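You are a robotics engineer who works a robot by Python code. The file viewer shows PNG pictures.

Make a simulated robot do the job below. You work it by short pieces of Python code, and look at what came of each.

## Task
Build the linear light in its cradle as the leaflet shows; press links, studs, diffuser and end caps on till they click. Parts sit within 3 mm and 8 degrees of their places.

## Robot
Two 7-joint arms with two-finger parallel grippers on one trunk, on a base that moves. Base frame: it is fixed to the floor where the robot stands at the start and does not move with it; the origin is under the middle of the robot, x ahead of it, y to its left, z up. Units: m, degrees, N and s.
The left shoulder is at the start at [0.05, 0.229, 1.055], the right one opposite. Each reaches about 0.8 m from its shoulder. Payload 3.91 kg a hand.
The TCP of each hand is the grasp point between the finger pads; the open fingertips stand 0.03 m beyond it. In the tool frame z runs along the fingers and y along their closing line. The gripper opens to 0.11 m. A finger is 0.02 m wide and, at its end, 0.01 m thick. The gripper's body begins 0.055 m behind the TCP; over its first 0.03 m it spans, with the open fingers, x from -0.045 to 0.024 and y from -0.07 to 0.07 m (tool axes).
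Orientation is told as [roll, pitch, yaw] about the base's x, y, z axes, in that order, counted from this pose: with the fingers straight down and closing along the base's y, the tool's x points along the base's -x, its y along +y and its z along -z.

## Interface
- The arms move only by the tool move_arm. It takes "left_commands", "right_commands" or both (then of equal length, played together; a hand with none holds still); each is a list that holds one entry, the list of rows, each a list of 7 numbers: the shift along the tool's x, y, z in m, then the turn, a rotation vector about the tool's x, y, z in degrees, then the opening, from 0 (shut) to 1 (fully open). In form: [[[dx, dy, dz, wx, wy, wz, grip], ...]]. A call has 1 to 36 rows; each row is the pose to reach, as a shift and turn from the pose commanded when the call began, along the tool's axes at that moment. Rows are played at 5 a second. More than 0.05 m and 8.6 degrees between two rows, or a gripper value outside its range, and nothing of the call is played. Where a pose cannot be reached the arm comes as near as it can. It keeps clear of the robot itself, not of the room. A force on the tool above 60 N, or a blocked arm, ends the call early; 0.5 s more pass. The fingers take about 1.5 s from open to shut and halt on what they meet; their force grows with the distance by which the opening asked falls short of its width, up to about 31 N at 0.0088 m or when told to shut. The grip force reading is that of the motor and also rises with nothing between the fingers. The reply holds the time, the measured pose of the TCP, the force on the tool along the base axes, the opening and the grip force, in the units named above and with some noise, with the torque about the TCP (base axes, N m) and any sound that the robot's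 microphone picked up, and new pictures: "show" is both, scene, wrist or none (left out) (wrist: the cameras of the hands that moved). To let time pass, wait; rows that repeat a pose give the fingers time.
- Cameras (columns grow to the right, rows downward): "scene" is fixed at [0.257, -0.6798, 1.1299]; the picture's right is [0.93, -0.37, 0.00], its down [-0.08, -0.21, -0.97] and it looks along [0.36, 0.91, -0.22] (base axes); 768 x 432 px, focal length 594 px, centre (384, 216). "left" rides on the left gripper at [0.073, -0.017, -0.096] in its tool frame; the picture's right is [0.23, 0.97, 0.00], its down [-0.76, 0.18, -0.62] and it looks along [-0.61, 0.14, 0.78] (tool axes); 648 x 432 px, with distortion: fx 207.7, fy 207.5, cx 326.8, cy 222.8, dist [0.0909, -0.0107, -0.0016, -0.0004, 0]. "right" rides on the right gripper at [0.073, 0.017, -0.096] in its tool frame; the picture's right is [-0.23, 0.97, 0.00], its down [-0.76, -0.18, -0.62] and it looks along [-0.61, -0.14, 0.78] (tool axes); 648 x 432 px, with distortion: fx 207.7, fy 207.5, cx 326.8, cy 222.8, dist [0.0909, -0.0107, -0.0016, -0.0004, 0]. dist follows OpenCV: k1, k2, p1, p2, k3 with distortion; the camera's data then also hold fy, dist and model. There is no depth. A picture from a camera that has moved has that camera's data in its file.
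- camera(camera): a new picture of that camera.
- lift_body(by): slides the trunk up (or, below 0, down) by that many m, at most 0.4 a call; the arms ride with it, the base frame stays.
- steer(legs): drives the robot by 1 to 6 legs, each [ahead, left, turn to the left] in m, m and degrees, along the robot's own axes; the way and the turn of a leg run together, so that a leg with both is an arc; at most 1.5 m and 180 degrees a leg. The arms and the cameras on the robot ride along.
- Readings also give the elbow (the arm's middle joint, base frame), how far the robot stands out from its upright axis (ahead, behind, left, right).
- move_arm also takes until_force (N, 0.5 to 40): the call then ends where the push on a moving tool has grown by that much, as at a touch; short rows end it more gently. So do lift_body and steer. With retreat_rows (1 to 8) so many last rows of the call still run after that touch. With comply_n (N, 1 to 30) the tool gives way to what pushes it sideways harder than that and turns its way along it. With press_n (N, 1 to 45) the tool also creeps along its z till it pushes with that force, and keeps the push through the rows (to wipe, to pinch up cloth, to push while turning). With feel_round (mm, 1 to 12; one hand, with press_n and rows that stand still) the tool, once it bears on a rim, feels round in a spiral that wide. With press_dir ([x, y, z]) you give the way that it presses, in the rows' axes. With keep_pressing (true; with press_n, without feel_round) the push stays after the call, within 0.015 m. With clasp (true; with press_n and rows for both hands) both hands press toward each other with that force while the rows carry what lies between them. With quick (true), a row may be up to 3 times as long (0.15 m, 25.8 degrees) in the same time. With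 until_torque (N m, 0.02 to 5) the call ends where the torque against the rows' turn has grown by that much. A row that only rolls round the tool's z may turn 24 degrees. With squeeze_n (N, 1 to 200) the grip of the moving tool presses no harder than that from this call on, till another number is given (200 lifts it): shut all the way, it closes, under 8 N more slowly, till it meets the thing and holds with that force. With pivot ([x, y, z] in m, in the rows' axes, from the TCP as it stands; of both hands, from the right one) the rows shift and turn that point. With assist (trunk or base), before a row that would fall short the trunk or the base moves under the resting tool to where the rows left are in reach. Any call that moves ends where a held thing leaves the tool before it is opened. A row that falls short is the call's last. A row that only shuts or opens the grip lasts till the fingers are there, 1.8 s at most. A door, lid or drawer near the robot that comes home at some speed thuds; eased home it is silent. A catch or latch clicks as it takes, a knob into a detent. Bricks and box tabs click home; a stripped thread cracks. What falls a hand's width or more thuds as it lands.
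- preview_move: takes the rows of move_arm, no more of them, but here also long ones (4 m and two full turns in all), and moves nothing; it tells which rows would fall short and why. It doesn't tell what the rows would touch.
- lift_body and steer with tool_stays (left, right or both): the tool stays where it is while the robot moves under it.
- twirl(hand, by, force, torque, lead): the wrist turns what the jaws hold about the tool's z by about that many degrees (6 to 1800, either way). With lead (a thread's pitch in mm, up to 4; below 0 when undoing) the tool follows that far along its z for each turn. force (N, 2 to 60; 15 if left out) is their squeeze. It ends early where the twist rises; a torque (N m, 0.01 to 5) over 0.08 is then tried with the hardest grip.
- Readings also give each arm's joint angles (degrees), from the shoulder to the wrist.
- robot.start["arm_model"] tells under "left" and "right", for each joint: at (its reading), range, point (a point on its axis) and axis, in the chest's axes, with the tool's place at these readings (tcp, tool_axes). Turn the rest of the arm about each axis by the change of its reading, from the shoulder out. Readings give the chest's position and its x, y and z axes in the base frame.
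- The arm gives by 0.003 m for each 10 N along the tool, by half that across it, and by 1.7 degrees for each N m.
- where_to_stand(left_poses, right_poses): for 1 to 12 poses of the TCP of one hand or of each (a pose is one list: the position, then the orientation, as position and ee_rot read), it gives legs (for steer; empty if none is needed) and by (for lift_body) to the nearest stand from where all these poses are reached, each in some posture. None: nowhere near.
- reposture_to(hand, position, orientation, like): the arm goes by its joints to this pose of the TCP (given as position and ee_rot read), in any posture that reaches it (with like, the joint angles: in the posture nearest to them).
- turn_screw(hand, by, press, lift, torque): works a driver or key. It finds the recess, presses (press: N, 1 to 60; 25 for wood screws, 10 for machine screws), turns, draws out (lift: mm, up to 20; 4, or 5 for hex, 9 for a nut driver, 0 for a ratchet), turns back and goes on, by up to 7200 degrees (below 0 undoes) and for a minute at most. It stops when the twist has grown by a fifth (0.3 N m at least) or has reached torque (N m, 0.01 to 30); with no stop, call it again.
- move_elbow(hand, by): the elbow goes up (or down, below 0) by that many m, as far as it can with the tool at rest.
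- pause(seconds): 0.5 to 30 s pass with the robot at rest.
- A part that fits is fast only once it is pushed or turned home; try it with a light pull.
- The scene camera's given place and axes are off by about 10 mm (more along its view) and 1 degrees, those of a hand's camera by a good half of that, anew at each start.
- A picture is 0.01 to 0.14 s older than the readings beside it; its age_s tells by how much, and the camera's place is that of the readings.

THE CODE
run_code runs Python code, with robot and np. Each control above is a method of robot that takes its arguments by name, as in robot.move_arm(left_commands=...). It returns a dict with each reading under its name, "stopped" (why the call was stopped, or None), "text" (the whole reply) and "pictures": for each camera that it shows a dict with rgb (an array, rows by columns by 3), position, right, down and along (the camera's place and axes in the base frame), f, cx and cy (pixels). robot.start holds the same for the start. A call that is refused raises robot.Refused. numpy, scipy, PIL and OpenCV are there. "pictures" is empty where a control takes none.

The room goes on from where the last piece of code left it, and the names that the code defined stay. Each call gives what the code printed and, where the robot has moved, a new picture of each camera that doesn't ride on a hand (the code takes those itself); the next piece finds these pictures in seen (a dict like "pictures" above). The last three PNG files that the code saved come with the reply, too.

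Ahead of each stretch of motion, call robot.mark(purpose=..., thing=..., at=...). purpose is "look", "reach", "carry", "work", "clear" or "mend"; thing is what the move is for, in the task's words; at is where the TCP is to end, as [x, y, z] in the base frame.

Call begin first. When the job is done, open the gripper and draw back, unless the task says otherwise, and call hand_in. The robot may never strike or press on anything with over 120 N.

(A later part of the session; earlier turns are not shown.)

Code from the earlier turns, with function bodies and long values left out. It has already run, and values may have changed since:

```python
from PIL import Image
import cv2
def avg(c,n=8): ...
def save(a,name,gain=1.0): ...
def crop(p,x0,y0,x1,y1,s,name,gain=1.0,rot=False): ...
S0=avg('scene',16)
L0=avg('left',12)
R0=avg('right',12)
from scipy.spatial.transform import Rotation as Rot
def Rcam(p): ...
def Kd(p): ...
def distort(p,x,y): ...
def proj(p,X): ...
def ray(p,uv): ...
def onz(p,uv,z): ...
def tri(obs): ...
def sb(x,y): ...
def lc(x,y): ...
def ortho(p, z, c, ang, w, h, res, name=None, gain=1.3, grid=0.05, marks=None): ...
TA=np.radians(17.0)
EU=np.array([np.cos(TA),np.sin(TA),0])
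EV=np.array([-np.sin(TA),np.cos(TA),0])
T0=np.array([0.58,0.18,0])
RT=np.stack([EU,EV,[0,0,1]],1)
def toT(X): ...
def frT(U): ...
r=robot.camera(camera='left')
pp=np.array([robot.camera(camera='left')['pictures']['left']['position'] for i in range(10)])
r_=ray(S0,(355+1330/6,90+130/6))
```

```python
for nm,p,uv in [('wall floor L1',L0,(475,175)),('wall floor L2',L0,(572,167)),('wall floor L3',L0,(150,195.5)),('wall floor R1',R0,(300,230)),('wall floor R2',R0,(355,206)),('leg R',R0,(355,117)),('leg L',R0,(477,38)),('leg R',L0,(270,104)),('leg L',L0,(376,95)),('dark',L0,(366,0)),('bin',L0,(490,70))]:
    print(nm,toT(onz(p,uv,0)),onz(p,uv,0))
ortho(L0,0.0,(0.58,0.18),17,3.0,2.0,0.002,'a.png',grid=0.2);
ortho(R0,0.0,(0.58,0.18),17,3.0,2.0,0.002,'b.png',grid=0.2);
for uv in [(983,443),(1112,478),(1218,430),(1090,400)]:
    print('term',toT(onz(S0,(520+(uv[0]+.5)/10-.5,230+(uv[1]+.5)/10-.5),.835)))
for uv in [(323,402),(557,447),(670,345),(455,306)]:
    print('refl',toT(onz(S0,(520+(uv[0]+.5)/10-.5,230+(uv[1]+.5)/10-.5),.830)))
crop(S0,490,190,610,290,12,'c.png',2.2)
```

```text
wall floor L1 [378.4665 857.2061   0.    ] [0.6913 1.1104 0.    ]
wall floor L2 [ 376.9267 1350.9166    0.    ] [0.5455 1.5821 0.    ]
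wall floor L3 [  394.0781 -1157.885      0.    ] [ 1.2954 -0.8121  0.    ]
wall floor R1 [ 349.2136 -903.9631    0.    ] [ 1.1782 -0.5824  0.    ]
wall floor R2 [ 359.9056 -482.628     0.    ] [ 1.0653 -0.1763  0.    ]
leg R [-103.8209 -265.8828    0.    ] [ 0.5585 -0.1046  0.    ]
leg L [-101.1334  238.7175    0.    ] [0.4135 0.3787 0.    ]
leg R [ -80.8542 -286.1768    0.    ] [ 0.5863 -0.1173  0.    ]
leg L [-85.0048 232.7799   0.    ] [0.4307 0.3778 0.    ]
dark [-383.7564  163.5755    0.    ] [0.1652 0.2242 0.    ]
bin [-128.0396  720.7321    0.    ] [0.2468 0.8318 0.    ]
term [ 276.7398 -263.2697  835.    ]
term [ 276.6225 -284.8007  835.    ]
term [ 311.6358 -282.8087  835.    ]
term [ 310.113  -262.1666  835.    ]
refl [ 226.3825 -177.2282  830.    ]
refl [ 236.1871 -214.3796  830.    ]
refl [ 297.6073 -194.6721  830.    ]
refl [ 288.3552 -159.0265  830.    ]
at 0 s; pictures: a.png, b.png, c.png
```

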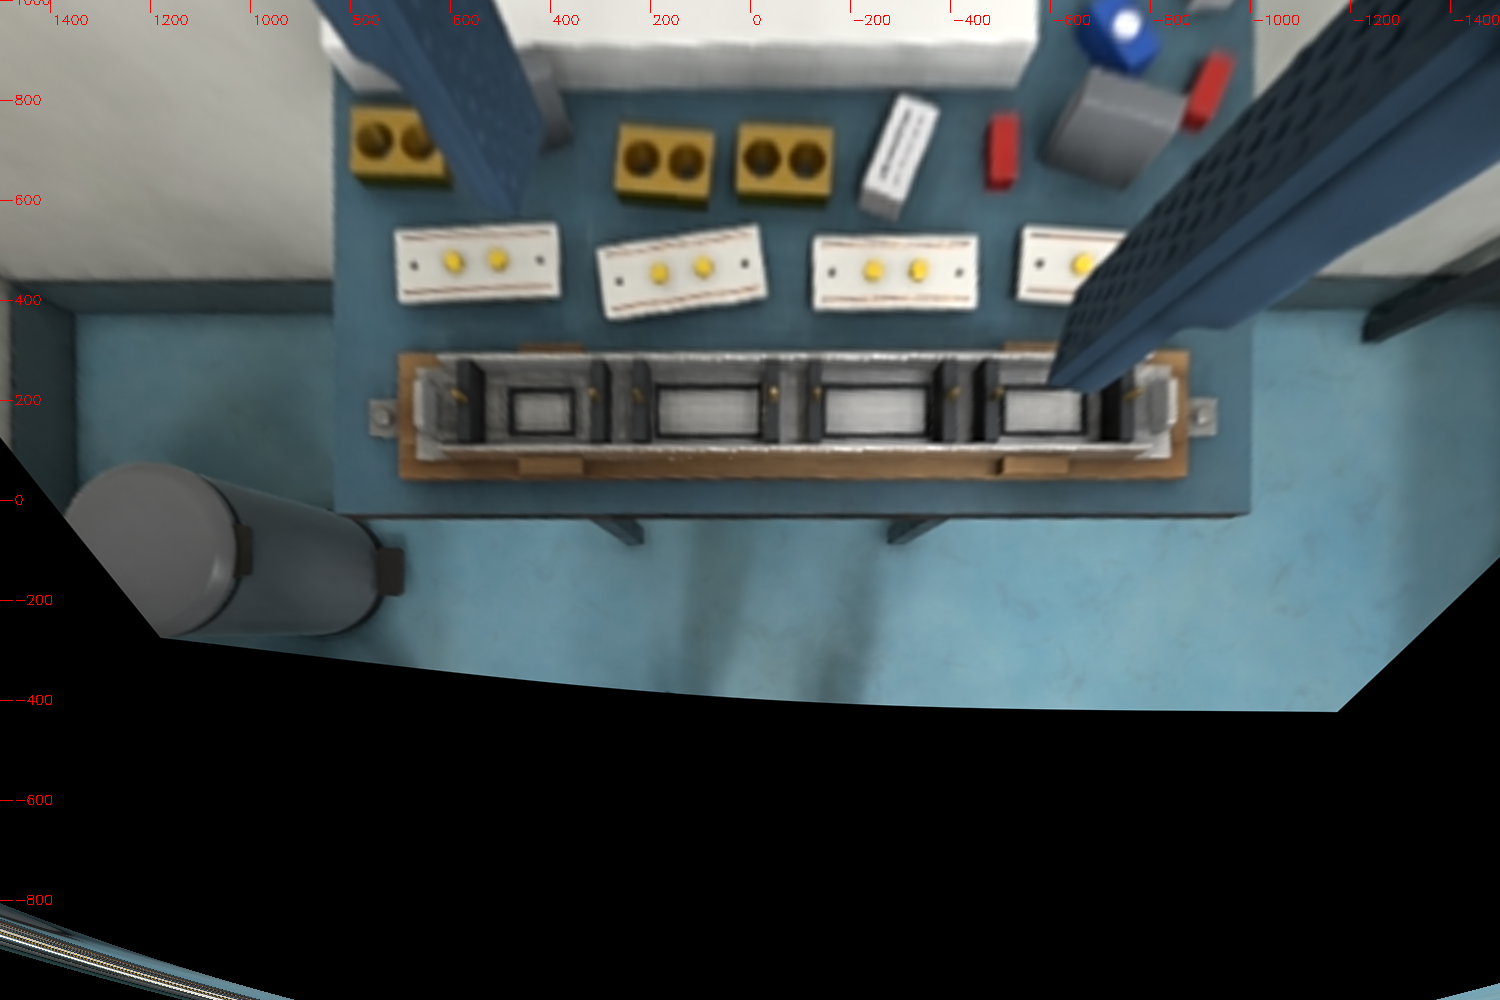

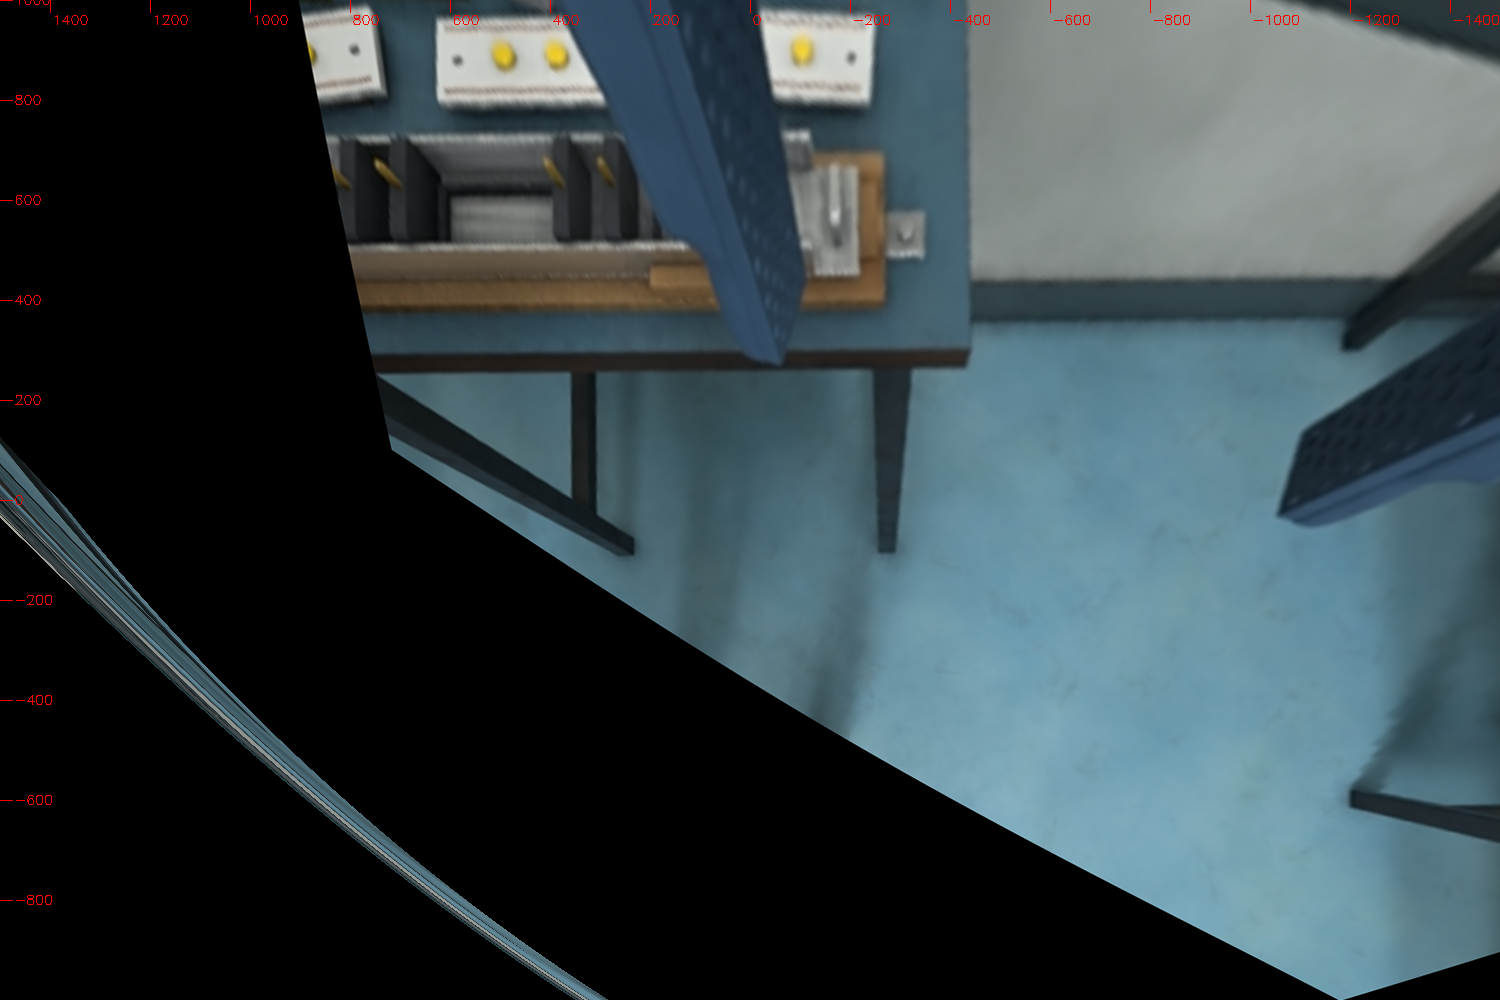

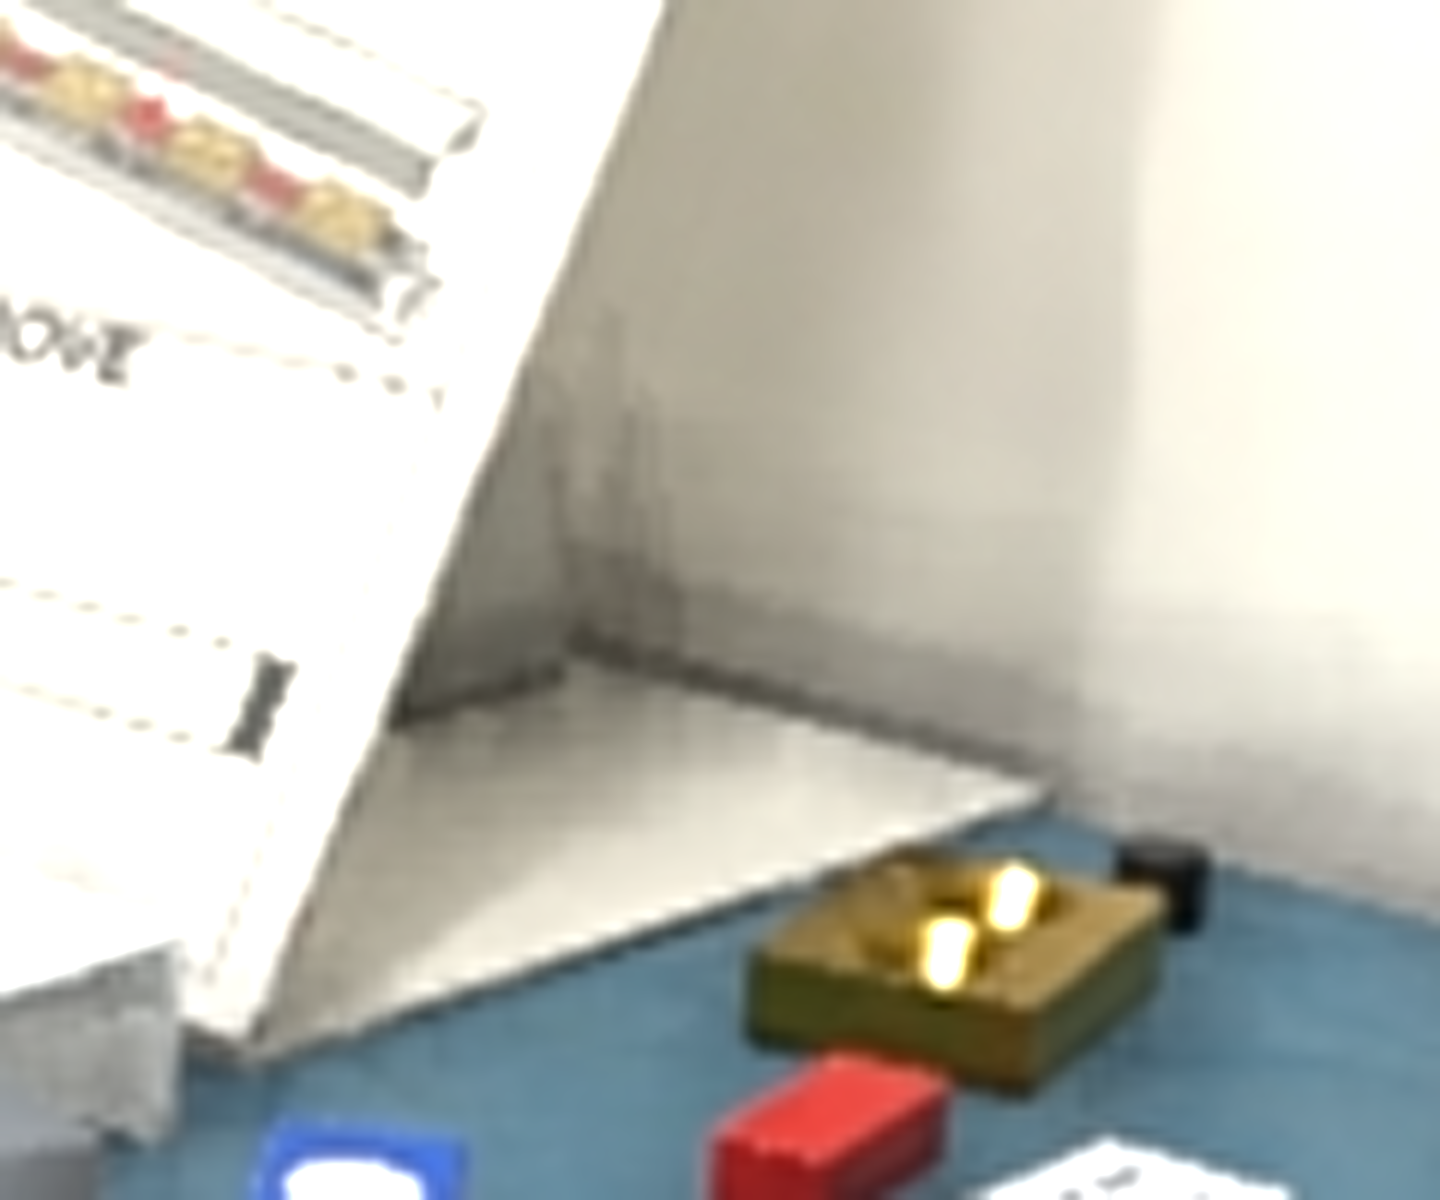

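```python
AM=robot.start['arm_model']
R_DOWN=np.diag([-1.,1,-1])
def Rrpy(rpy): return Rot.from_euler('xyz',rpy,degrees=True).as_matrix()@R_DOWN
def rpyR(R): return Rot.from_matrix(R@R_DOWN.T).as_euler('xyz',degrees=True)
def rv(a,ang):
    a=np.asarray(a,float); a=a/np.linalg.norm(a); K=np.array([[0,-a[2],a[1]],[a[2],0,-a[0]],[-a[1],a[0],0]])
    return np.eye(3)+np.sin(ang)*K+(1-np.cos(ang))*K@K
def fk(h,q,full=False):
    m=AM[h]; R=np.eye(3); t=np.zeros(3); pts=[];axs=[]
    for i in range(7):
        p=np.array(m['point'][i]);a=np.array(m['axis'][i])
        pts.append(R@p+t); axs.append(R@a)
        Ri=rv(a,np.radians(q[i]-m['at'][i])); t=t+R@(p-Ri@p); R=R@Ri
    P=R@np.array(m['tcp'])+t; RR=R@np.array(m['tool_axes']).T
    return (P,RR,np.array(pts),np.array(axs)) if full else (P,RR)
def Rz(d): return rv([0,0,1],np.radians(d))
def Rtool(yaw,tilt=0,side=0):
    # yaw in table frame; tilt>0: fingers point away from the camera side (hand leans to camera side)
    return Rz(17+yaw)@rv([0,1,0],np.radians(-tilt))@rv([1,0,0],np.radians(side))@R_DOWN
def swivel_ik(h,P,R,nsw=37):
    # all postures by numeric IK from the start posture, scanning q3
    m=AM[h]; rg=np.array(m['range']); out=[]
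    for q3 in np.linspace(-110,20,14):
        q=np.array(m['at']); q[2]=q3; idx=[0,1,3,4,5,6]
        for it in range(40):
            p,r,pts,axs=fk(h,q,True)
            e=np.r_[P-p,0.2*Rot.from_matrix(R@r.T).as_rotvec()]
            if np.linalg.norm(e)<2e-4: break
            J=np.vstack([np.cross(axs,p-pts).T,0.2*axs.T])[:,idx]
            dq=J.T@np.linalg.solve(J@J.T+1e-4*np.eye(6),e)
            dq*=min(1,0.5/np.abs(dq).max()); q[idx]+=np.degrees(dq); q[3]=np.clip(q[3],1,170)
        q=(q+180)%360-180
        if np.linalg.norm(e)<1e-3: out.append((np.minimum(q-rg[:,0],rg[:,1]-q).min(),q.round(0),pts[3]))
    return out
def chest(stand):
    u,v,hd,z=stand; return frT([u,v,z*1000]),Rz(17+hd)
def best(h,U,R,stand):
    c,Rc=chest(stand); o=swivel_ik(h,Rc.T@(frT(U)-c),Rc.T@R)
    if not o: return None
    b=max(o,key=lambda x:x[0]); return round(b[0]),b[1],toT(Rc@b[2]+c).round(0)
for h in AM:
    p=np.array(AM[h]['point']); print(np.linalg.norm(p[3]-p[1]),np.linalg.norm(p[5]-p[3]))
for st in [(-450,-40,15,1.10),(-450,-40,15,1.2)]:
    print(st)
    for nm,h,U,R in [('term',"right",(294,-273,850),Rtool(0,20)),('stud','right',(324,-178,850),Rtool(35,35)),('refl','right',(262,-187,850),Rtool(15,15)),
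      ('R-218 +90','right',(-131,-218,880),Rtool(90)),('R-218 -90','right',(-131,-218,880),Rtool(-90)),('R-75 +90','right',(-131,-75,880),Rtool(90)),('R-75 -90','right',(-131,-75,880),Rtool(-90)),('R132 +90','right',(-131,132,880),Rtool(90)),('R132 -90','right',(-131,132,880),Rtool(-90)),
      ('R132 +90 hi','right',(-131,132,960),Rtool(90)),('R-218 +90 hi','right',(-131,-218,960),Rtool(90)),('drvA','right',(25,-85,850),Rtool(-25)),('refl1','right',(30,220,850),Rtool(90)),('diff','right',(101,45,860),Rtool(90))]:
        print('  ',nm,best(h,U,R,st))
```

```text
0.31069813324189766 0.30067963017138355
0.31066444920524783 0.30067617132057534
(-450, -40, 15, 1.1)
   term (16, array([  87.,   40., -100.,   46.,  -92.,   61., -156.]), array([ -54., -361., 1082.]))
   stud (19, array([  60.,   19.,  -10.,   41., -145.,   70.,  151.]), array([ -62., -272.,  969.]))
   refl (11, array([  88.,   36., -100.,   53.,  -90.,   65., -161.]), array([ -46., -340., 1085.]))
   R-218 +90 (-2, array([  44.,   74.,  -50.,  146., -100.,   97.,  173.]), array([-189., -511., 1037.]))
   R-218 -90 (-2, array([  44.,   74.,  -50.,  146., -100.,   97.,   -7.]), array([-189., -511., 1037.]))
   R-75 +90 (10, array([  83.,   41.,  -90.,  134.,  -97.,   90., -162.]), array([ -57., -366., 1070.]))
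   R-75 -90 (10, array([  73.,   40.,  -80.,  134., -100.,   98.,   17.]), array([ -63., -365., 1031.]))
   R132 +90 (12, array([  95.,    1., -100.,   97.,  -86.,   80., -160.]), array([ -48., -152., 1123.]))
   R132 -90 (24, array([ 84.,   1., -90.,  97., -96.,  90.,  20.]), array([ -47., -157., 1069.]))
   R132 +90 hi (12, array([  89.,    1.,  -80.,   96.,  -90.,  100., -160.]), array([ -47., -152., 1098.]))
   R-218 +90 hi (-1, array([ 122.,   76., -110.,  145.,  -76.,   90.,  173.]), array([-187., -513., 1143.]))
   drvA (37, array([  97.,   40., -110.,  104.,  -88.,   74.,  -77.]), array([ -55., -363., 1124.]))
   refl1 (1, array([ 83., -22., -90.,  28., -96.,  85., 156.]), array([-110.,  -45., 1065.]))
   diff (17, array([  73.,   12.,  -70.,   66., -112.,   98.,  154.]), array([ -45., -216., 1018.]))
(-450, -40, 15, 1.2)
   term (10, array([  75.,   32., -100.,   32.,  -88.,   51., -162.]), array([ -50., -325., 1128.]))
   stud (16, array([  62.,   17.,  -20.,   18., -132.,   50.,  140.]), array([ -57., -257., 1078.]))
   refl (6, array([  77.,   30., -100.,   42.,  -89.,   56., -166.]), array([ -46., -313., 1133.]))
   R-218 +90 (5, array([   5.,   60.,  -30.,  139., -127.,   98.,  161.]), array([-244., -495., 1039.]))
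   R-218 -90 (5, array([  22.,   69.,  -50.,  139., -123.,   89.,  -12.]), array([-212., -507., 1088.]))
   R-75 +90 (11, array([  81.,   38., -110.,  128., -111.,   75., -161.]), array([ -53., -353., 1155.]))
   R-75 -90 (16, array([  53.,   40.,  -80.,  128., -121.,   95.,    9.]), array([-100., -374., 1052.]))
   R132 +90 (12, array([  86.,   -2., -110.,   92.,  -95.,   70., -160.]), array([ -53., -140., 1173.]))
   R132 -90 (24, array([  67.,    1.,  -90.,   92., -113.,   90.,   15.]), array([ -70., -162., 1077.]))
   R132 +90 hi (12, array([  91.,    1., -100.,   96.,  -90.,   80., -160.]), array([ -47., -152., 1202.]))
   R-218 +90 hi (-1, array([  39.,   73.,  -50.,  145., -105.,   95.,  172.]), array([-194., -511., 1128.]))
   drvA (42, array([  76.,   39., -100.,   97., -104.,   73.,  -78.]), array([ -60., -358., 1133.]))
   refl1 None
   diff (22, array([  59.,    7.,  -60.,   58., -129.,   93.,  147.]), array([ -76., -198., 1048.]))
at 0 s; pictures: none, as the robot has not moved
```

```python
tasks=[('term',"right",(294,-273,850),Rtool(0,20)),('term hi',"right",(275,-273,900),Rtool(0,20)),('stud','right',(324,-178,845),Rtool(35,35)),('refl','right',(262,-187,850),Rtool(15,15)),('drvB','right',(150,-280,850),Rtool(0)),('linkC','right',(180,-222,850),Rtool(10)),
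 ('R-235','right',(-131,-235,880),Rtool(-90)),('R-235 hi','right',(-131,-235,950),Rtool(-90)),('R-178 hi','right',(-131,-178,940),Rtool(-90)),('R132 tilt','right',(-131,132,860),Rtool(-90,20)),('R175','right',(-131,175,890),Rtool(-70)),
 ('board4','right',(-38,-215,850),Rtool(-90)),('studA','right',(5,-285,850),Rtool(-50)),
 ('refl1','left',(30,220,850),Rtool(90)),('refl3','left',(22,-18,850),Rtool(90)),('diff','left',(101,45,860),Rtool(90)),('diff hi','left',(90,45,930),Rtool(90)),('cap1','left',(45,140,870),Rtool(20)),('L190 hi','left',(-131,190,950),Rtool(90)),('L-22','left',(-131,-22,900),Rtool(90)),('L-75','left',(-131,-75,900),Rtool(90))]
for st in [(-450,-90,15,1.175),(-450,-110,15,1.15),(-440,-110,12,1.175)]:
    print(st)
    for nm,h,U,R in tasks: print('  ',nm,best(h,U,R,st))
```

```text
(-450, -90, 15, 1.175)
   term (18, array([  79.,   30., -100.,   38.,  -93.,   54., -154.]), array([ -44., -363., 1116.]))
   term hi (27, array([  89.,   38., -110.,   54.,  -90.,   56., -145.]), array([ -49., -400., 1163.]))
   stud (21, array([  62.,   13.,  -20.,   23., -139.,   53.,  149.]), array([ -58., -287., 1050.]))
   refl (11, array([  79.,   25., -100.,   43.,  -91.,   59., -161.]), array([ -39., -337., 1119.]))
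   drvB (33, array([  80.,   48., -100.,   74.,  -92.,   72., -139.]), array([ -76., -454., 1135.]))
   linkC (23, array([  81.,   36., -100.,   61.,  -89.,   73., -149.]), array([ -50., -394., 1129.]))
   R-235 (4, array([  83.,   65., -110.,  140., -113.,   76.,    4.]), array([-131., -525., 1150.]))
   R-235 hi (-1, array([ 100.,   67., -110.,  145.,  -97.,   81.,    3.]), array([-138., -531., 1192.]))
   R-178 hi (4, array([  70.,   53.,  -80.,  140., -103.,   95.,   10.]), array([ -97., -476., 1108.]))
   R132 tilt (1, array([  68.,  -22.,  -90.,   57., -110.,  106.,    5.]), array([-126., -102., 1068.]))
   R175 (7, array([  74.,  -16.,  -90.,   68., -106.,   88.,  -10.]), array([ -99., -124., 1093.]))
   board4 (25, array([  50.,   56.,  -70.,  119., -115.,   88.,  -15.]), array([-135., -499., 1059.]))
   studA (32, array([  77.,   67., -100.,  112., -104.,   72.,  -66.]), array([-139., -530., 1139.]))
   refl1 (41, array([  81.,   29., -100.,   73.,  -94.,   74.,  -60.]), array([-230.,  345., 1126.]))
   refl3 (24, array([  72.,    1.,  -90.,   68., -106.,   83.,  -37.]), array([-172.,  208., 1081.]))
   diff (19, array([  76.,   -4.,  -90.,   42., -100.,   81.,  -59.]), array([-161.,  182., 1103.]))
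   diff hi (24, array([ 84.,   1., -90.,  54., -95.,  86., -52.]), array([-159.,  211., 1142.]))
   cap1 (39, array([  83.,   19., -100.,   71.,  -93.,   76., -122.]), array([-197.,  303., 1133.]))
   L190 hi (23, array([ 84.,  52., -90., 121., -96.,  88., -36.]), array([-322.,  421., 1153.]))
   L-22 (33, array([  84.,   13., -100.,  111., -100.,   82.,   -6.]), array([-180.,  271., 1137.]))
   L-75 (26, array([  83.,    3., -100.,  104.,  -99.,   82.,   -2.]), array([-162.,  220., 1136.]))
(-450, -110, 15, 1.15)
   term (22, array([  85.,   29., -110.,   41.,  -86.,   54., -150.]), array([ -39., -377., 1117.]))
   term hi (29, array([  92.,   36., -110.,   55.,  -90.,   59., -143.]), array([ -46., -412., 1151.]))
   stud (18, array([  62.,   12.,  -20.,   29., -142.,   57.,  154.]), array([ -59., -303., 1025.]))
   refl (14, array([  82.,   24., -100.,   44.,  -91.,   62., -158.]), array([ -36., -349., 1106.]))
   drvB (36, array([  83.,   47., -100.,   76.,  -91.,   74., -136.]), array([ -71., -467., 1120.]))
   linkC (25, array([  83.,   35., -100.,   62.,  -88.,   75., -147.]), array([ -46., -405., 1116.]))
   R-235 (3, array([  80.,   62., -100.,  141., -108.,   82.,    6.]), array([-119., -532., 1118.]))
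   R-235 hi (0, array([ 106.,   61., -110.,  144.,  -90.,   80.,    6.]), array([-120., -531., 1189.]))
   R-178 hi (6, array([  66.,   46.,  -70.,  138., -100.,  104.,   13.]), array([ -84., -467., 1063.]))
   R132 tilt (-3, array([  72.,  -26.,  -90.,   51., -107.,  106.,    3.]), array([-136., -102., 1066.]))
   R175 (3, array([  78.,  -20.,  -90.,   63., -102.,   89.,  -12.]), array([-107., -125., 1091.]))
   board4 (24, array([  63.,   55.,  -80.,  120., -110.,   87.,  -10.]), array([-111., -506., 1063.]))
   studA (30, array([  81.,   64., -100.,  114., -102.,   75.,  -64.]), array([-128., -542., 1122.]))
   refl1 (39, array([  83.,   32., -100.,   74.,  -92.,   76.,  -63.]), array([-237.,  336., 1115.]))
   refl3 (28, array([  76.,    5.,  -90.,   73., -103.,   85.,  -37.]), array([-172.,  209., 1073.]))
   diff (23, array([ 79.,   0., -90.,  47., -98.,  83., -58.]), array([-162.,  185., 1092.]))
   diff hi (27, array([ 87.,   4., -90.,  56., -93.,  88., -53.]), array([-162.,  208., 1132.]))
   cap1 (37, array([  86.,   22., -100.,   73.,  -90.,   78., -124.]), array([-204.,  296., 1124.]))
   L190 hi (23, array([ 88.,  55., -90., 121., -92.,  89., -39.]), array([-337.,  409., 1144.]))
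   L-22 (30, array([  88.,   17., -100.,  114.,  -96.,   81.,   -7.]), array([-187.,  269., 1139.]))
   L-75 (30, array([  89.,    7., -100.,  108.,  -94.,   81.,   -3.]), array([-165.,  219., 1140.]))
(-440, -110, 12, 1.175)
   term (20, array([  79.,   24., -100.,   36.,  -94.,   55., -152.]), array([ -42., -370., 1114.]))
   term hi (29, array([  89.,   31., -110.,   53.,  -91.,   56., -143.]), array([ -45., -409., 1162.]))
   stud (15, array([  66.,    8.,  -30.,   17., -132.,   49.,  150.]), array([ -54., -295., 1067.]))
   refl (12, array([  79.,   18., -100.,   39.,  -91.,   60., -160.]), array([ -39., -339., 1116.]))
   drvB (36, array([  81.,   42., -100.,   73.,  -92.,   72., -136.]), array([ -70., -464., 1132.]))
   linkC (24, array([  81.,   30., -100.,   59.,  -90.,   73., -148.]), array([ -46., -400., 1126.]))
   R-235 (5, array([  74.,   57., -100.,  139., -113.,   81.,    6.]), array([-118., -531., 1122.]))
   R-235 hi (1, array([  91.,   58., -100.,  143.,  -97.,   84.,    7.]), array([-114., -533., 1174.]))
   R-178 hi (7, array([  60.,   42.,  -70.,  137., -107.,  105.,   11.]), array([ -95., -467., 1057.]))
   R132 tilt (-8, array([  67.,  -31.,  -90.,   45., -113.,  105.,   -0.]), array([-152., -101., 1074.]))
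   R175 (-2, array([  73.,  -25.,  -90.,   59., -107.,   88.,  -14.]), array([-118., -125., 1095.]))
   board4 (27, array([  59.,   50.,  -80.,  117., -114.,   86.,  -11.]), array([-115., -504., 1066.]))
   studA (32, array([  77.,   60., -100.,  112., -104.,   73.,  -63.]), array([-125., -540., 1132.]))
   refl1 (42, array([  80.,   38., -100.,   79.,  -95.,   73.,  -60.]), array([-227.,  347., 1129.]))
   refl3 (32, array([  79.,    9., -100.,   78.,  -98.,   76.,  -32.]), array([-149.,  218., 1114.]))
   diff (30, array([  76.,    7.,  -90.,   55., -100.,   81.,  -53.]), array([-148.,  206., 1101.]))
   diff hi (34, array([  89.,   11., -100.,   64.,  -86.,   81.,  -49.]), array([-145.,  226., 1168.]))
   cap1 (39, array([  83.,   28., -100.,   79.,  -94.,   76., -121.]), array([-192.,  309., 1136.]))
   L190 hi (19, array([ 84.,  61., -90., 125., -96.,  87., -38.]), array([-330.,  415., 1156.]))
   L-22 (27, array([  83.,   20., -100.,  117., -102.,   82.,   -4.]), array([-169.,  273., 1135.]))
   L-75 (32, array([  83.,   10., -100.,  112., -101.,   82.,    1.]), array([-147.,  222., 1134.]))
at 0 s; pictures: none, as the robot has not moved
```

```python
a=robot.camera(camera='right')['pictures']['right']['rgb'].astype(float); b=robot.camera(camera='right')['pictures']['right']['rgb'].astype(float)
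print('frame noise',(a-b).std())
V={'L0':L0,'R0':R0,'S0':S0}; L0['cam']='left';R0['cam']='right';S0['cam']='scene'
LOG=[]
def snap(name,c,n=8):
    p=avg(c,n); p['cam']=c; V[name]=p; return p
def rec(r):
    global LAST
    LAST=r
    cams={c:{k:v for k,v in robot.camera(camera=c)['pictures'][c].items() if k!='rgb'} for c in ('left','right')}
    LOG.append(({k:v for k,v in r.items() if k!='pictures'},cams)); return r
rec(robot.start)
robot.mark(purpose='reach',thing='terminal block',at=list(frT([294,-273,850])))
r=rec(robot.steer(legs=[[0.1426,-0.0689,57]])); print(r['text'])
snap('R1','right');snap('L1','left');snap('S1','scene')
r=rec(robot.lift_body(by=0.095)); print(r['text'])
snap('R2','right');snap('L2','left');snap('S2','scene')
crop(V['R1'],0,0,648,432,2,'a.png',1.2,rot=True);crop(V['R2'],0,0,648,432,2,'b.png',1.2,rot=True);crop(V['L2'],0,0,648,432,2,'c.png',1.2,rot=True)
```

```text
frame noise 1.1804601399438093
t: 3.2
left_position: [0.2539, 0.4113, 1.0993]
left_ee_rot: [0.0, 0.0, 57.9]
left_wrist_force: [-0.5, 0.0, 0.3]
left_torque: [0.01, -0.01, 0.01]
left_opening: 0.11
left_grip_force: 0.1
left_joint angles: [110.0, 32.0, -71.6, 97.7, -67.3, 115.2, -106.3]
left_elbow: [-0.0084, 0.467, 1.1528]
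right_position: [0.5124, 0.2112, 1.0154]
right_ee_rot: [0.1, 0.0, 57.8]
right_wrist_force: [0.2, -0.3, 0.1]
right_torque: [-0.01, 0.02, -0.02]
right_opening: 0.1097
right_grip_force: 0.1
right_joint angles: [92.2, 48.8, -62.2, 117.5, -74.0, 115.2, -107.4]
right_elbow: [0.6717, -0.0043, 1.0742]
trunk travel left (down, up): [-0.275, 0.228]
robot x, y, heading: [0.1468, 0.0085, 58.1]
stands out: [0.443, 0.295, 0.445, 0.519]
chest position: [0.1484, 0.0077, 1.0542]
chest axes: [[0.533, 0.8461, -0.0002], [-0.8461, 0.533, 0.0], [0.0001, 0.0001, 1.0]]
t: 4.8
left_position: [0.255, 0.4108, 1.1926]
left_ee_rot: [0.0, 0.0, 57.9]
left_wrist_force: [-0.3, -0.6, -0.6]
left_torque: [-0.01, -0.02, -0.03]
left_opening: 0.11
left_grip_force: 0.2
left_joint angles: [110.2, 32.0, -71.8, 97.6, -67.1, 115.1, -106.3]
left_elbow: [-0.0087, 0.469, 1.2494]
right_position: [0.5128, 0.2128, 1.1093]
right_ee_rot: [0.1, 0.0, 57.8]
right_wrist_force: [0.1, 0.4, 0.9]
right_torque: [0.0, 0.0, -0.01]
right_opening: 0.1097
right_grip_force: 0.1
right_joint angles: [92.3, 48.8, -62.2, 117.4, -73.9, 115.2, -107.3]
right_elbow: [0.6714, -0.0045, 1.1654]
trunk travel left (down, up): [-0.37, 0.133]
robot x, y, heading: [0.147, 0.0086, 58.1]
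stands out: [0.443, 0.295, 0.445, 0.519]
chest position: [0.1494, 0.0086, 1.1486]
chest axes: [[0.5327, 0.8463, -0.0002], [-0.8463, 0.5327, 0.0], [0.0001, 0.0001, 1.0]]
at 5 s; pictures: scene, a.png, b.png, c.png
```

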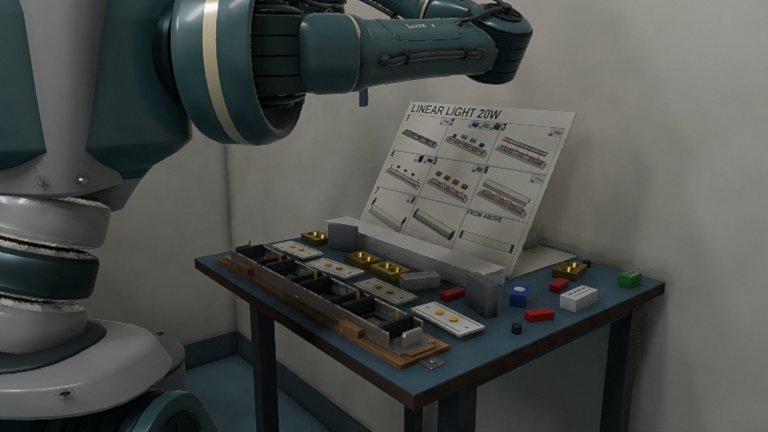

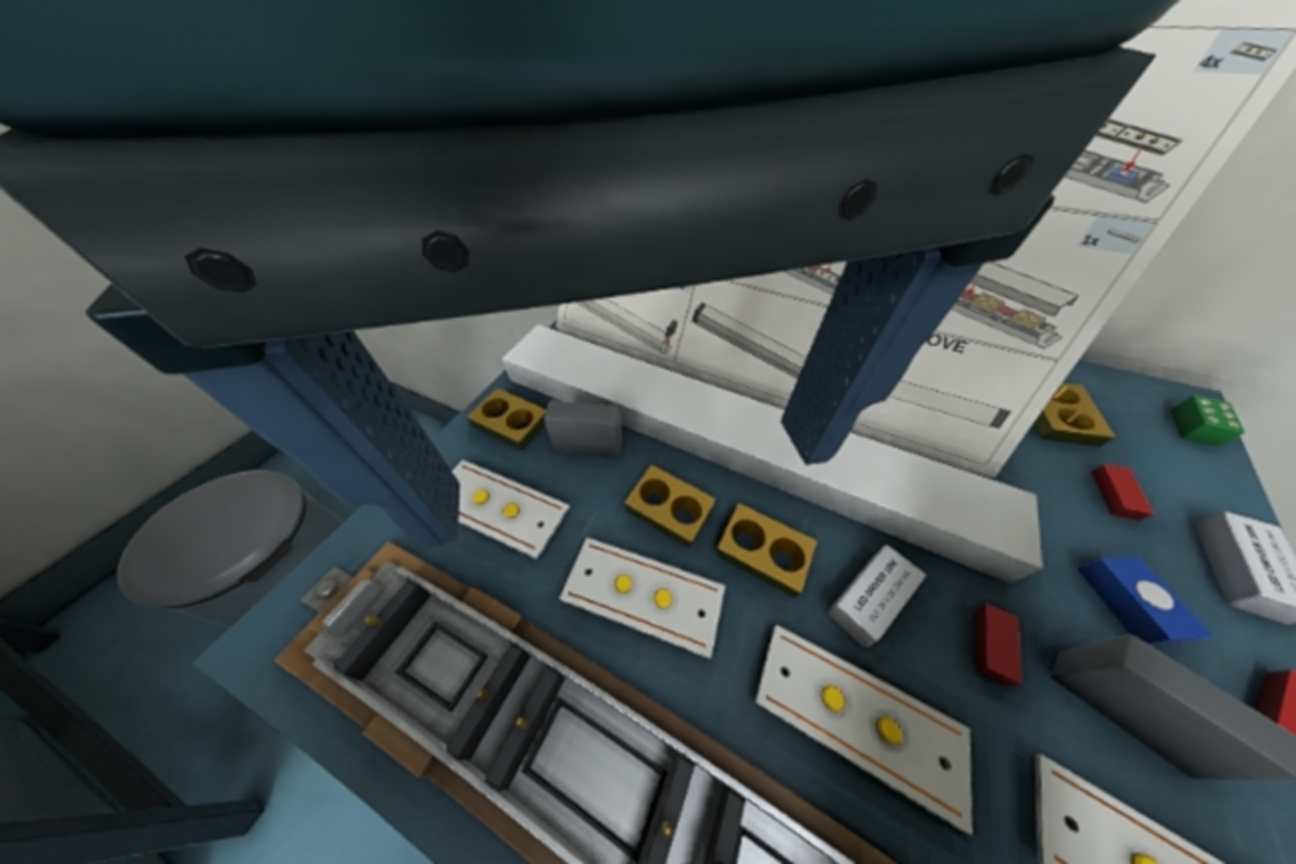

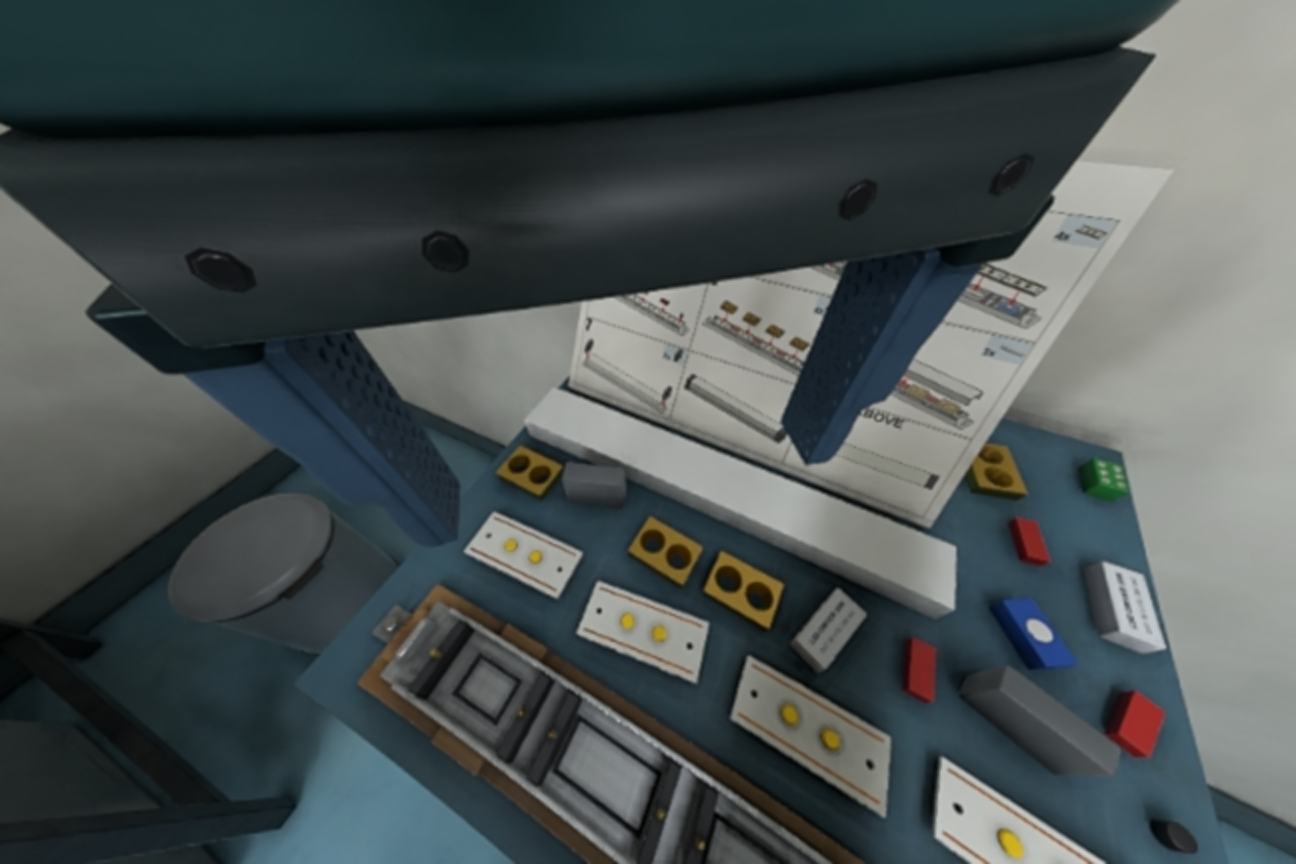

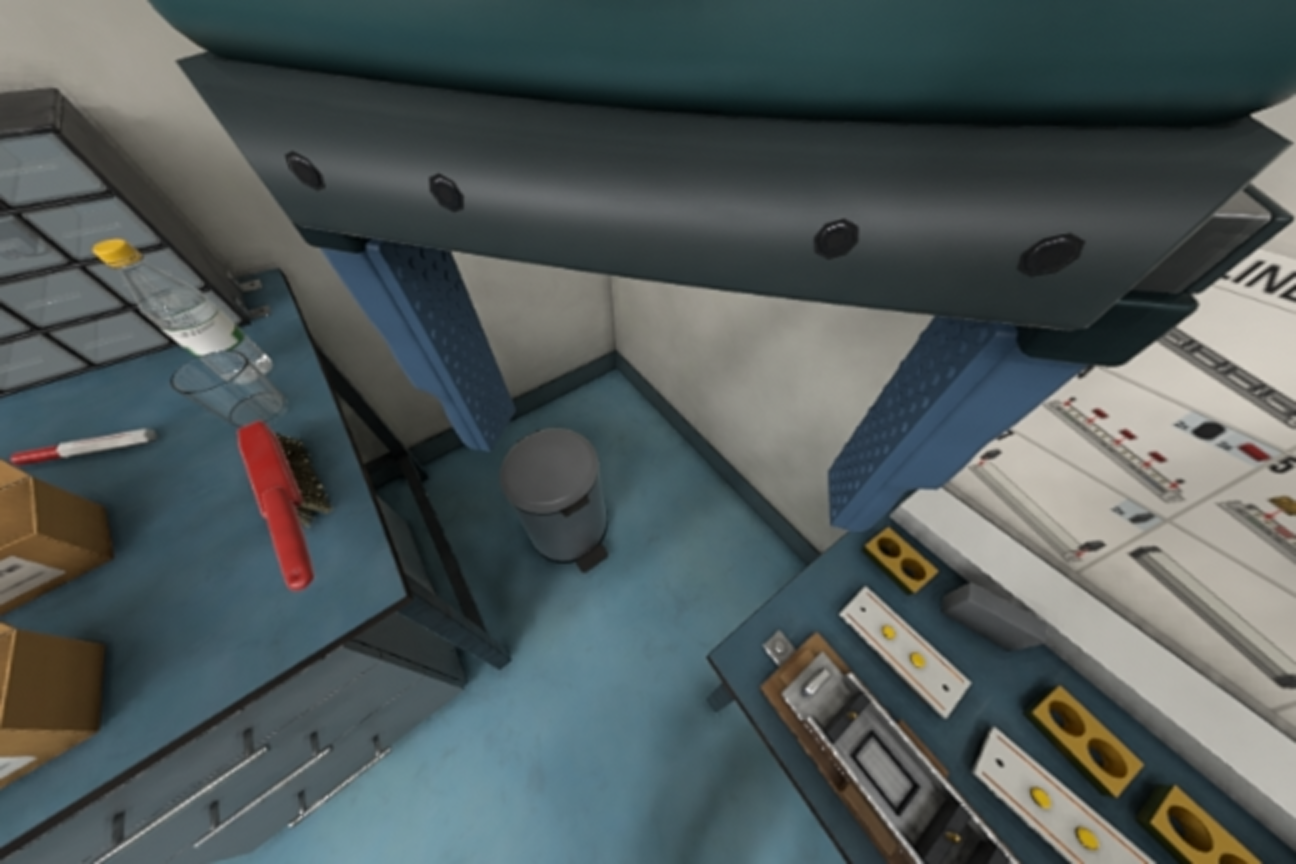

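```python
def mount_est(h):
    ps=[];rs=[]
    for r,c in LOG:
        R=Rrpy(r[h+'_ee_rot']); ps.append(R.T@(c[h]['position']-np.array(r[h+'_position']))); rs.append(R.T@Rcam(c[h]))
    return np.mean(ps,0),np.std(ps,0),Rot.from_matrix(rs).mean().as_matrix(),len(ps)
for h in ('left','right'): print(h,*mount_est(h),sep='\n')
def zoom(p,x0,y0,x1,y1,s,gain=1.3,pts=None,segs=None,tick=10,gamma=1.0):
    # unrotated crop with pixel-coordinate ticks
    M=np.array([[1/s,0,x0],[0,1/s,y0]],float)
    a=cv2.warpAffine(p['rgb'].astype(np.float32),M,(int((x1-x0)*s),int((y1-y0)*s)),flags=cv2.INTER_CUBIC|cv2.WARP_INVERSE_MAP)
    a=255*np.clip(a*gain/255,0,1)**gamma
    a=np.ascontiguousarray(a.astype(np.uint8))
    if tick:
        for x in range(int(np.ceil(x0/tick))*tick,int(x1),tick):
            cv2.line(a,(int((x-x0)*s),0),(int((x-x0)*s),6),(255,255,0),1); cv2.putText(a,str(x),(int((x-x0)*s)+1,17),0,0.35,(255,255,0),1)
        for y in range(int(np.ceil(y0/tick))*tick,int(y1),tick):
            cv2.line(a,(0,int((y-y0)*s)),(6,int((y-y0)*s)),(255,255,0),1); cv2.putText(a,str(y),(8,int((y-y0)*s)+4),0,0.35,(255,255,0),1)
    f=lambda q:(int(round((q[0]-x0)*s*16)),int(round((q[1]-y0)*s*16)))
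    if pts is not None:
        for q in np.reshape(pts,(-1,2)): cv2.circle(a,f(q),32,(255,0,255),-1,cv2.LINE_AA,4)
    if segs is not None:
        for sg in segs:
            for q0,q1 in zip(sg[:-1],sg[1:]): cv2.line(a,f(q0),f(q1),(0,255,0),1,cv2.LINE_AA,4)
    return a
def hcat(ims):
    H=max(i.shape[0] for i in ims); return np.hstack([np.pad(i,((0,H-i.shape[0]),(0,4),(0,0))) for i in ims])
def vcat(ims):
    W=max(i.shape[1] for i in ims); return np.vstack([np.pad(i,((0,4),(0,W-i.shape[1]),(0,0))) for i in ims])
def show(a,n='a.png'): Image.fromarray(np.ascontiguousarray(a)).save(n)
MN={}
for h,sg in (('left',-1),('right',1)):
    _,_,R,_=mount_est(h); MN[h]=(np.array([0.073,sg*0.0172,-0.096]),R)
def toolpose(p):
    t,R=MN[p['cam']]; Rt=Rcam(p)@R.T; return p['position']-Rt@t,Rt
def tipcorners(w): return np.array([[x,s*(w/2+d),0.03] for s in(1,-1) for x in(.01,-.01) for d in (0,.01)])
ims=[]
for nm in ('R0','L2'):
    p=V[nm]; P_,R_=toolpose(p); q=proj(p,P_+tipcorners(.11)@R_.T); print(nm,q)
    ims.append(hcat([zoom(p,int(q[i][0])-35,int(q[i][1])-20,int(q[i][0])+35,int(q[i][1])+50,10,2.0,pts=q) for i in (0,4)]))
show(vcat(ims))
```

```text
left
[ 0.0734 -0.0168 -0.0964]
[0.0001 0.0004 0.0007]
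[[ 0.2267 -0.7617 -0.607 ]
 [ 0.974   0.1769  0.1418]
 [-0.0007 -0.6234  0.7819]]
3
right
[ 0.0727  0.0172 -0.0972]
[0.0014 0.0003 0.0004]
[[-0.228  -0.7609 -0.6074]
 [ 0.9737 -0.1771 -0.1436]
 [ 0.0017 -0.6242  0.7813]]
3
R0 [[409.7979 162.347 ]
 [427.2651 158.347 ]
 [409.0725 190.1414]
 [424.9163 186.9604]
 [246.9272 197.0906]
 [233.4958 199.7402]
 [259.4092 219.2118]
 [247.0197 221.5353]]
L2 [[406.9705 197.2808]
 [420.4001 199.9251]
 [394.5118 219.4045]
 [406.9005 221.7242]
 [244.1207 162.63  ]
 [226.6563 158.6441]
 [244.8498 190.4033]
 [229.0061 187.2324]]
at 5 s; pictures: a.png
```

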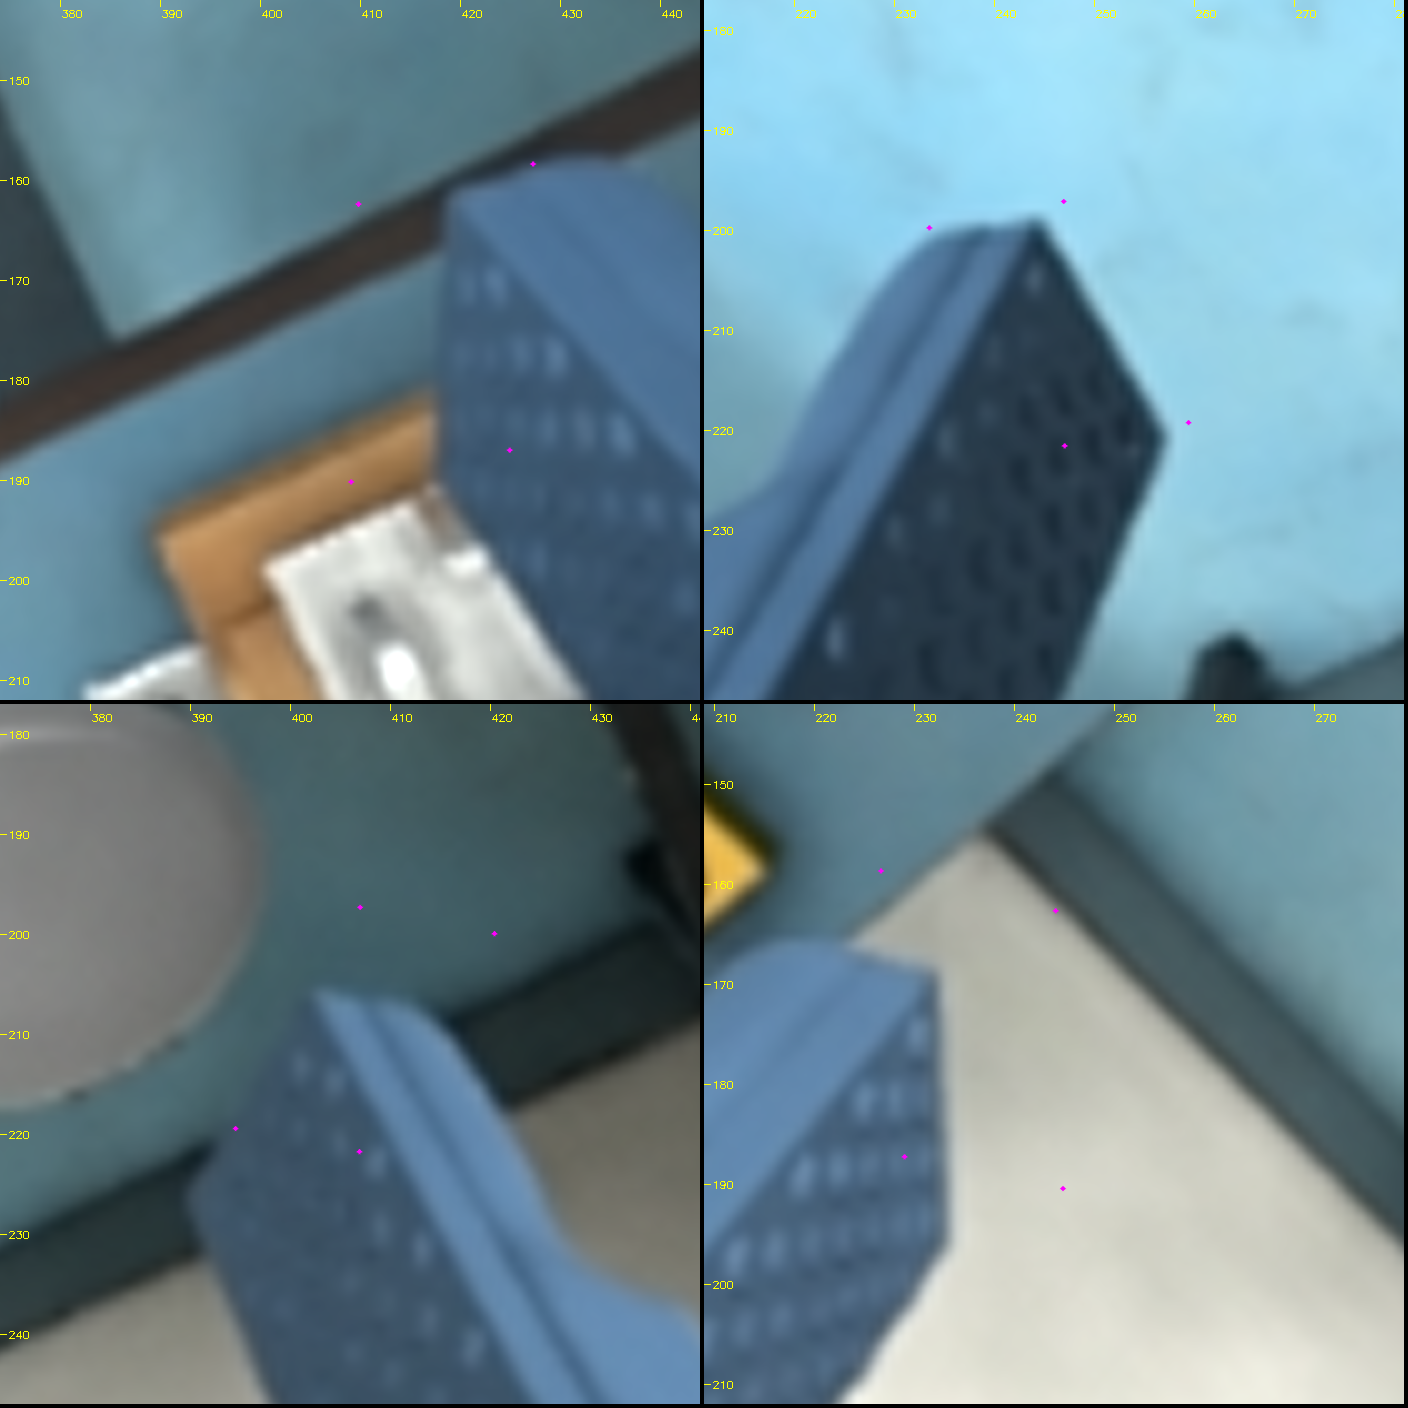

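```python
CAL={c:np.zeros(6) for c in ('left','right','scene')}  # camera-frame shift (m), rotvec (rad)
def cal(p,x=None):
    if isinstance(p,str): p=V[p]
    x=CAL[p['cam']] if x is None else x
    R=Rcam(p); q=dict(p); q['position']=p['position']+R@x[:3]; R2=R@Rot.from_rotvec(x[3:6]).as_matrix()
    q['right'],q['down'],q['along']=R2.T; return q
def patch(p,X,e1,e2,half,res,ch=None):
    n=int(round(half/res)); g=np.arange(-n,n+1)*res
    G=X+g[None,:,None]*e1+g[:,None,None]*e2
    uv=proj(p,G).astype(np.float32)
    im=p['rgb'].astype(np.float32)
    return cv2.remap(im,uv[...,0],uv[...,1],cv2.INTER_CUBIC),g,uv
def blob(p,uv,z,kind,rad):
    X=onz(p,uv,z)
    for it in range(4):
        a,g,_=patch(p,X,EU,EV,rad*1.25,rad/16)
        rr=np.hypot(g[None,:],g[:,None])
        if kind=='dark': s=-a.mean(2)
        elif kind=='white': s=a[...,0]
        elif kind=='yellow': s=(a[...,0]-a[...,2])/(a[...,0]+10)
        bg=np.median(s[(rr>rad*0.9)&(rr<rad*1.1)]); s=s-bg; m=s[rr<rad].max()
        w=np.clip((s/m-0.15)/0.6,0,1)*(rr<rad)
        X=X+EU*(w*g[None,:]).sum()/w.sum()+EV*(w*g[:,None]).sum()/w.sum()
    return proj(p,X)
def r2(x,y): return np.array([648-(x+.5)/2-.5,432-(y+.5)/2-.5])
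def o0(x,y): return proj(L0,frT([(550-y)/2,(750-x)/2,825]))
raw={
'L0':dict(h1=o0(327,626),l1=o0(375,622),l2=o0(431,619),h2=o0(483,619),h3=o0(581,646),l3=o0(631,636),l4=o0(685,629),h4=o0(737,624),h5=o0(844,635),l5=o0(896,633),l6=o0(951,633),h6=o0(1002,636),h7=o0(1102,624),l7=o0(1156,624),dot=o0(1210,328)),
'R1':dict(l1=r2(481,496),l2=r2(511,510),h2=r2(541,524),h3=r2(588,572),l3=r2(624,583),l4=r2(663,597),h4=r2(701,613),h5=r2(785,672),l5=r2(833,698),l6=r2(890,731),h6=r2(944,763),h7=r2(1072,823),dot=r2(1155,595)),
'R2':dict(h1=r2(489,536),l1=r2(511,545),l2=r2(535,557),h2=r2(559,569),h3=r2(599,611),l3=r2(627,621),l4=r2(659,634),h4=r2(689,646),h5=r2(754,693),l5=r2(790,714),l6=r2(830,739),h6=r2(870,764),h7=r2(958,808),l7=r2(1010,842),dot=r2(1039,629)),
'L2':dict(h1=r2(863,609),l1=r2(889,633),l2=r2(919,660),h2=r2(946,687),h3=r2(999,763),l3=r2(1042,798),l4=r2(1087,837)),
'R0':dict(h3=(621.5,176),h4=None,h5=(568.5,191),l5=(546.5,199.5),l6=(523.5,207.5),l8=(437,238),h8=(422,242)),
}
raw['R0']['h4']=raw['R0'].pop('h3')
show(vcat([hcat([zoom(V['R0'],400,150,648,270,4),zoom(V['S1'],260,235,500,345,2)]),zoom(V['L1'],0,0,330,216,4)]))
crop(V['S1'],190,200,520,385,5,'b.png',1.7)
```

```text
at 5 s; pictures: a.png, b.png
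```

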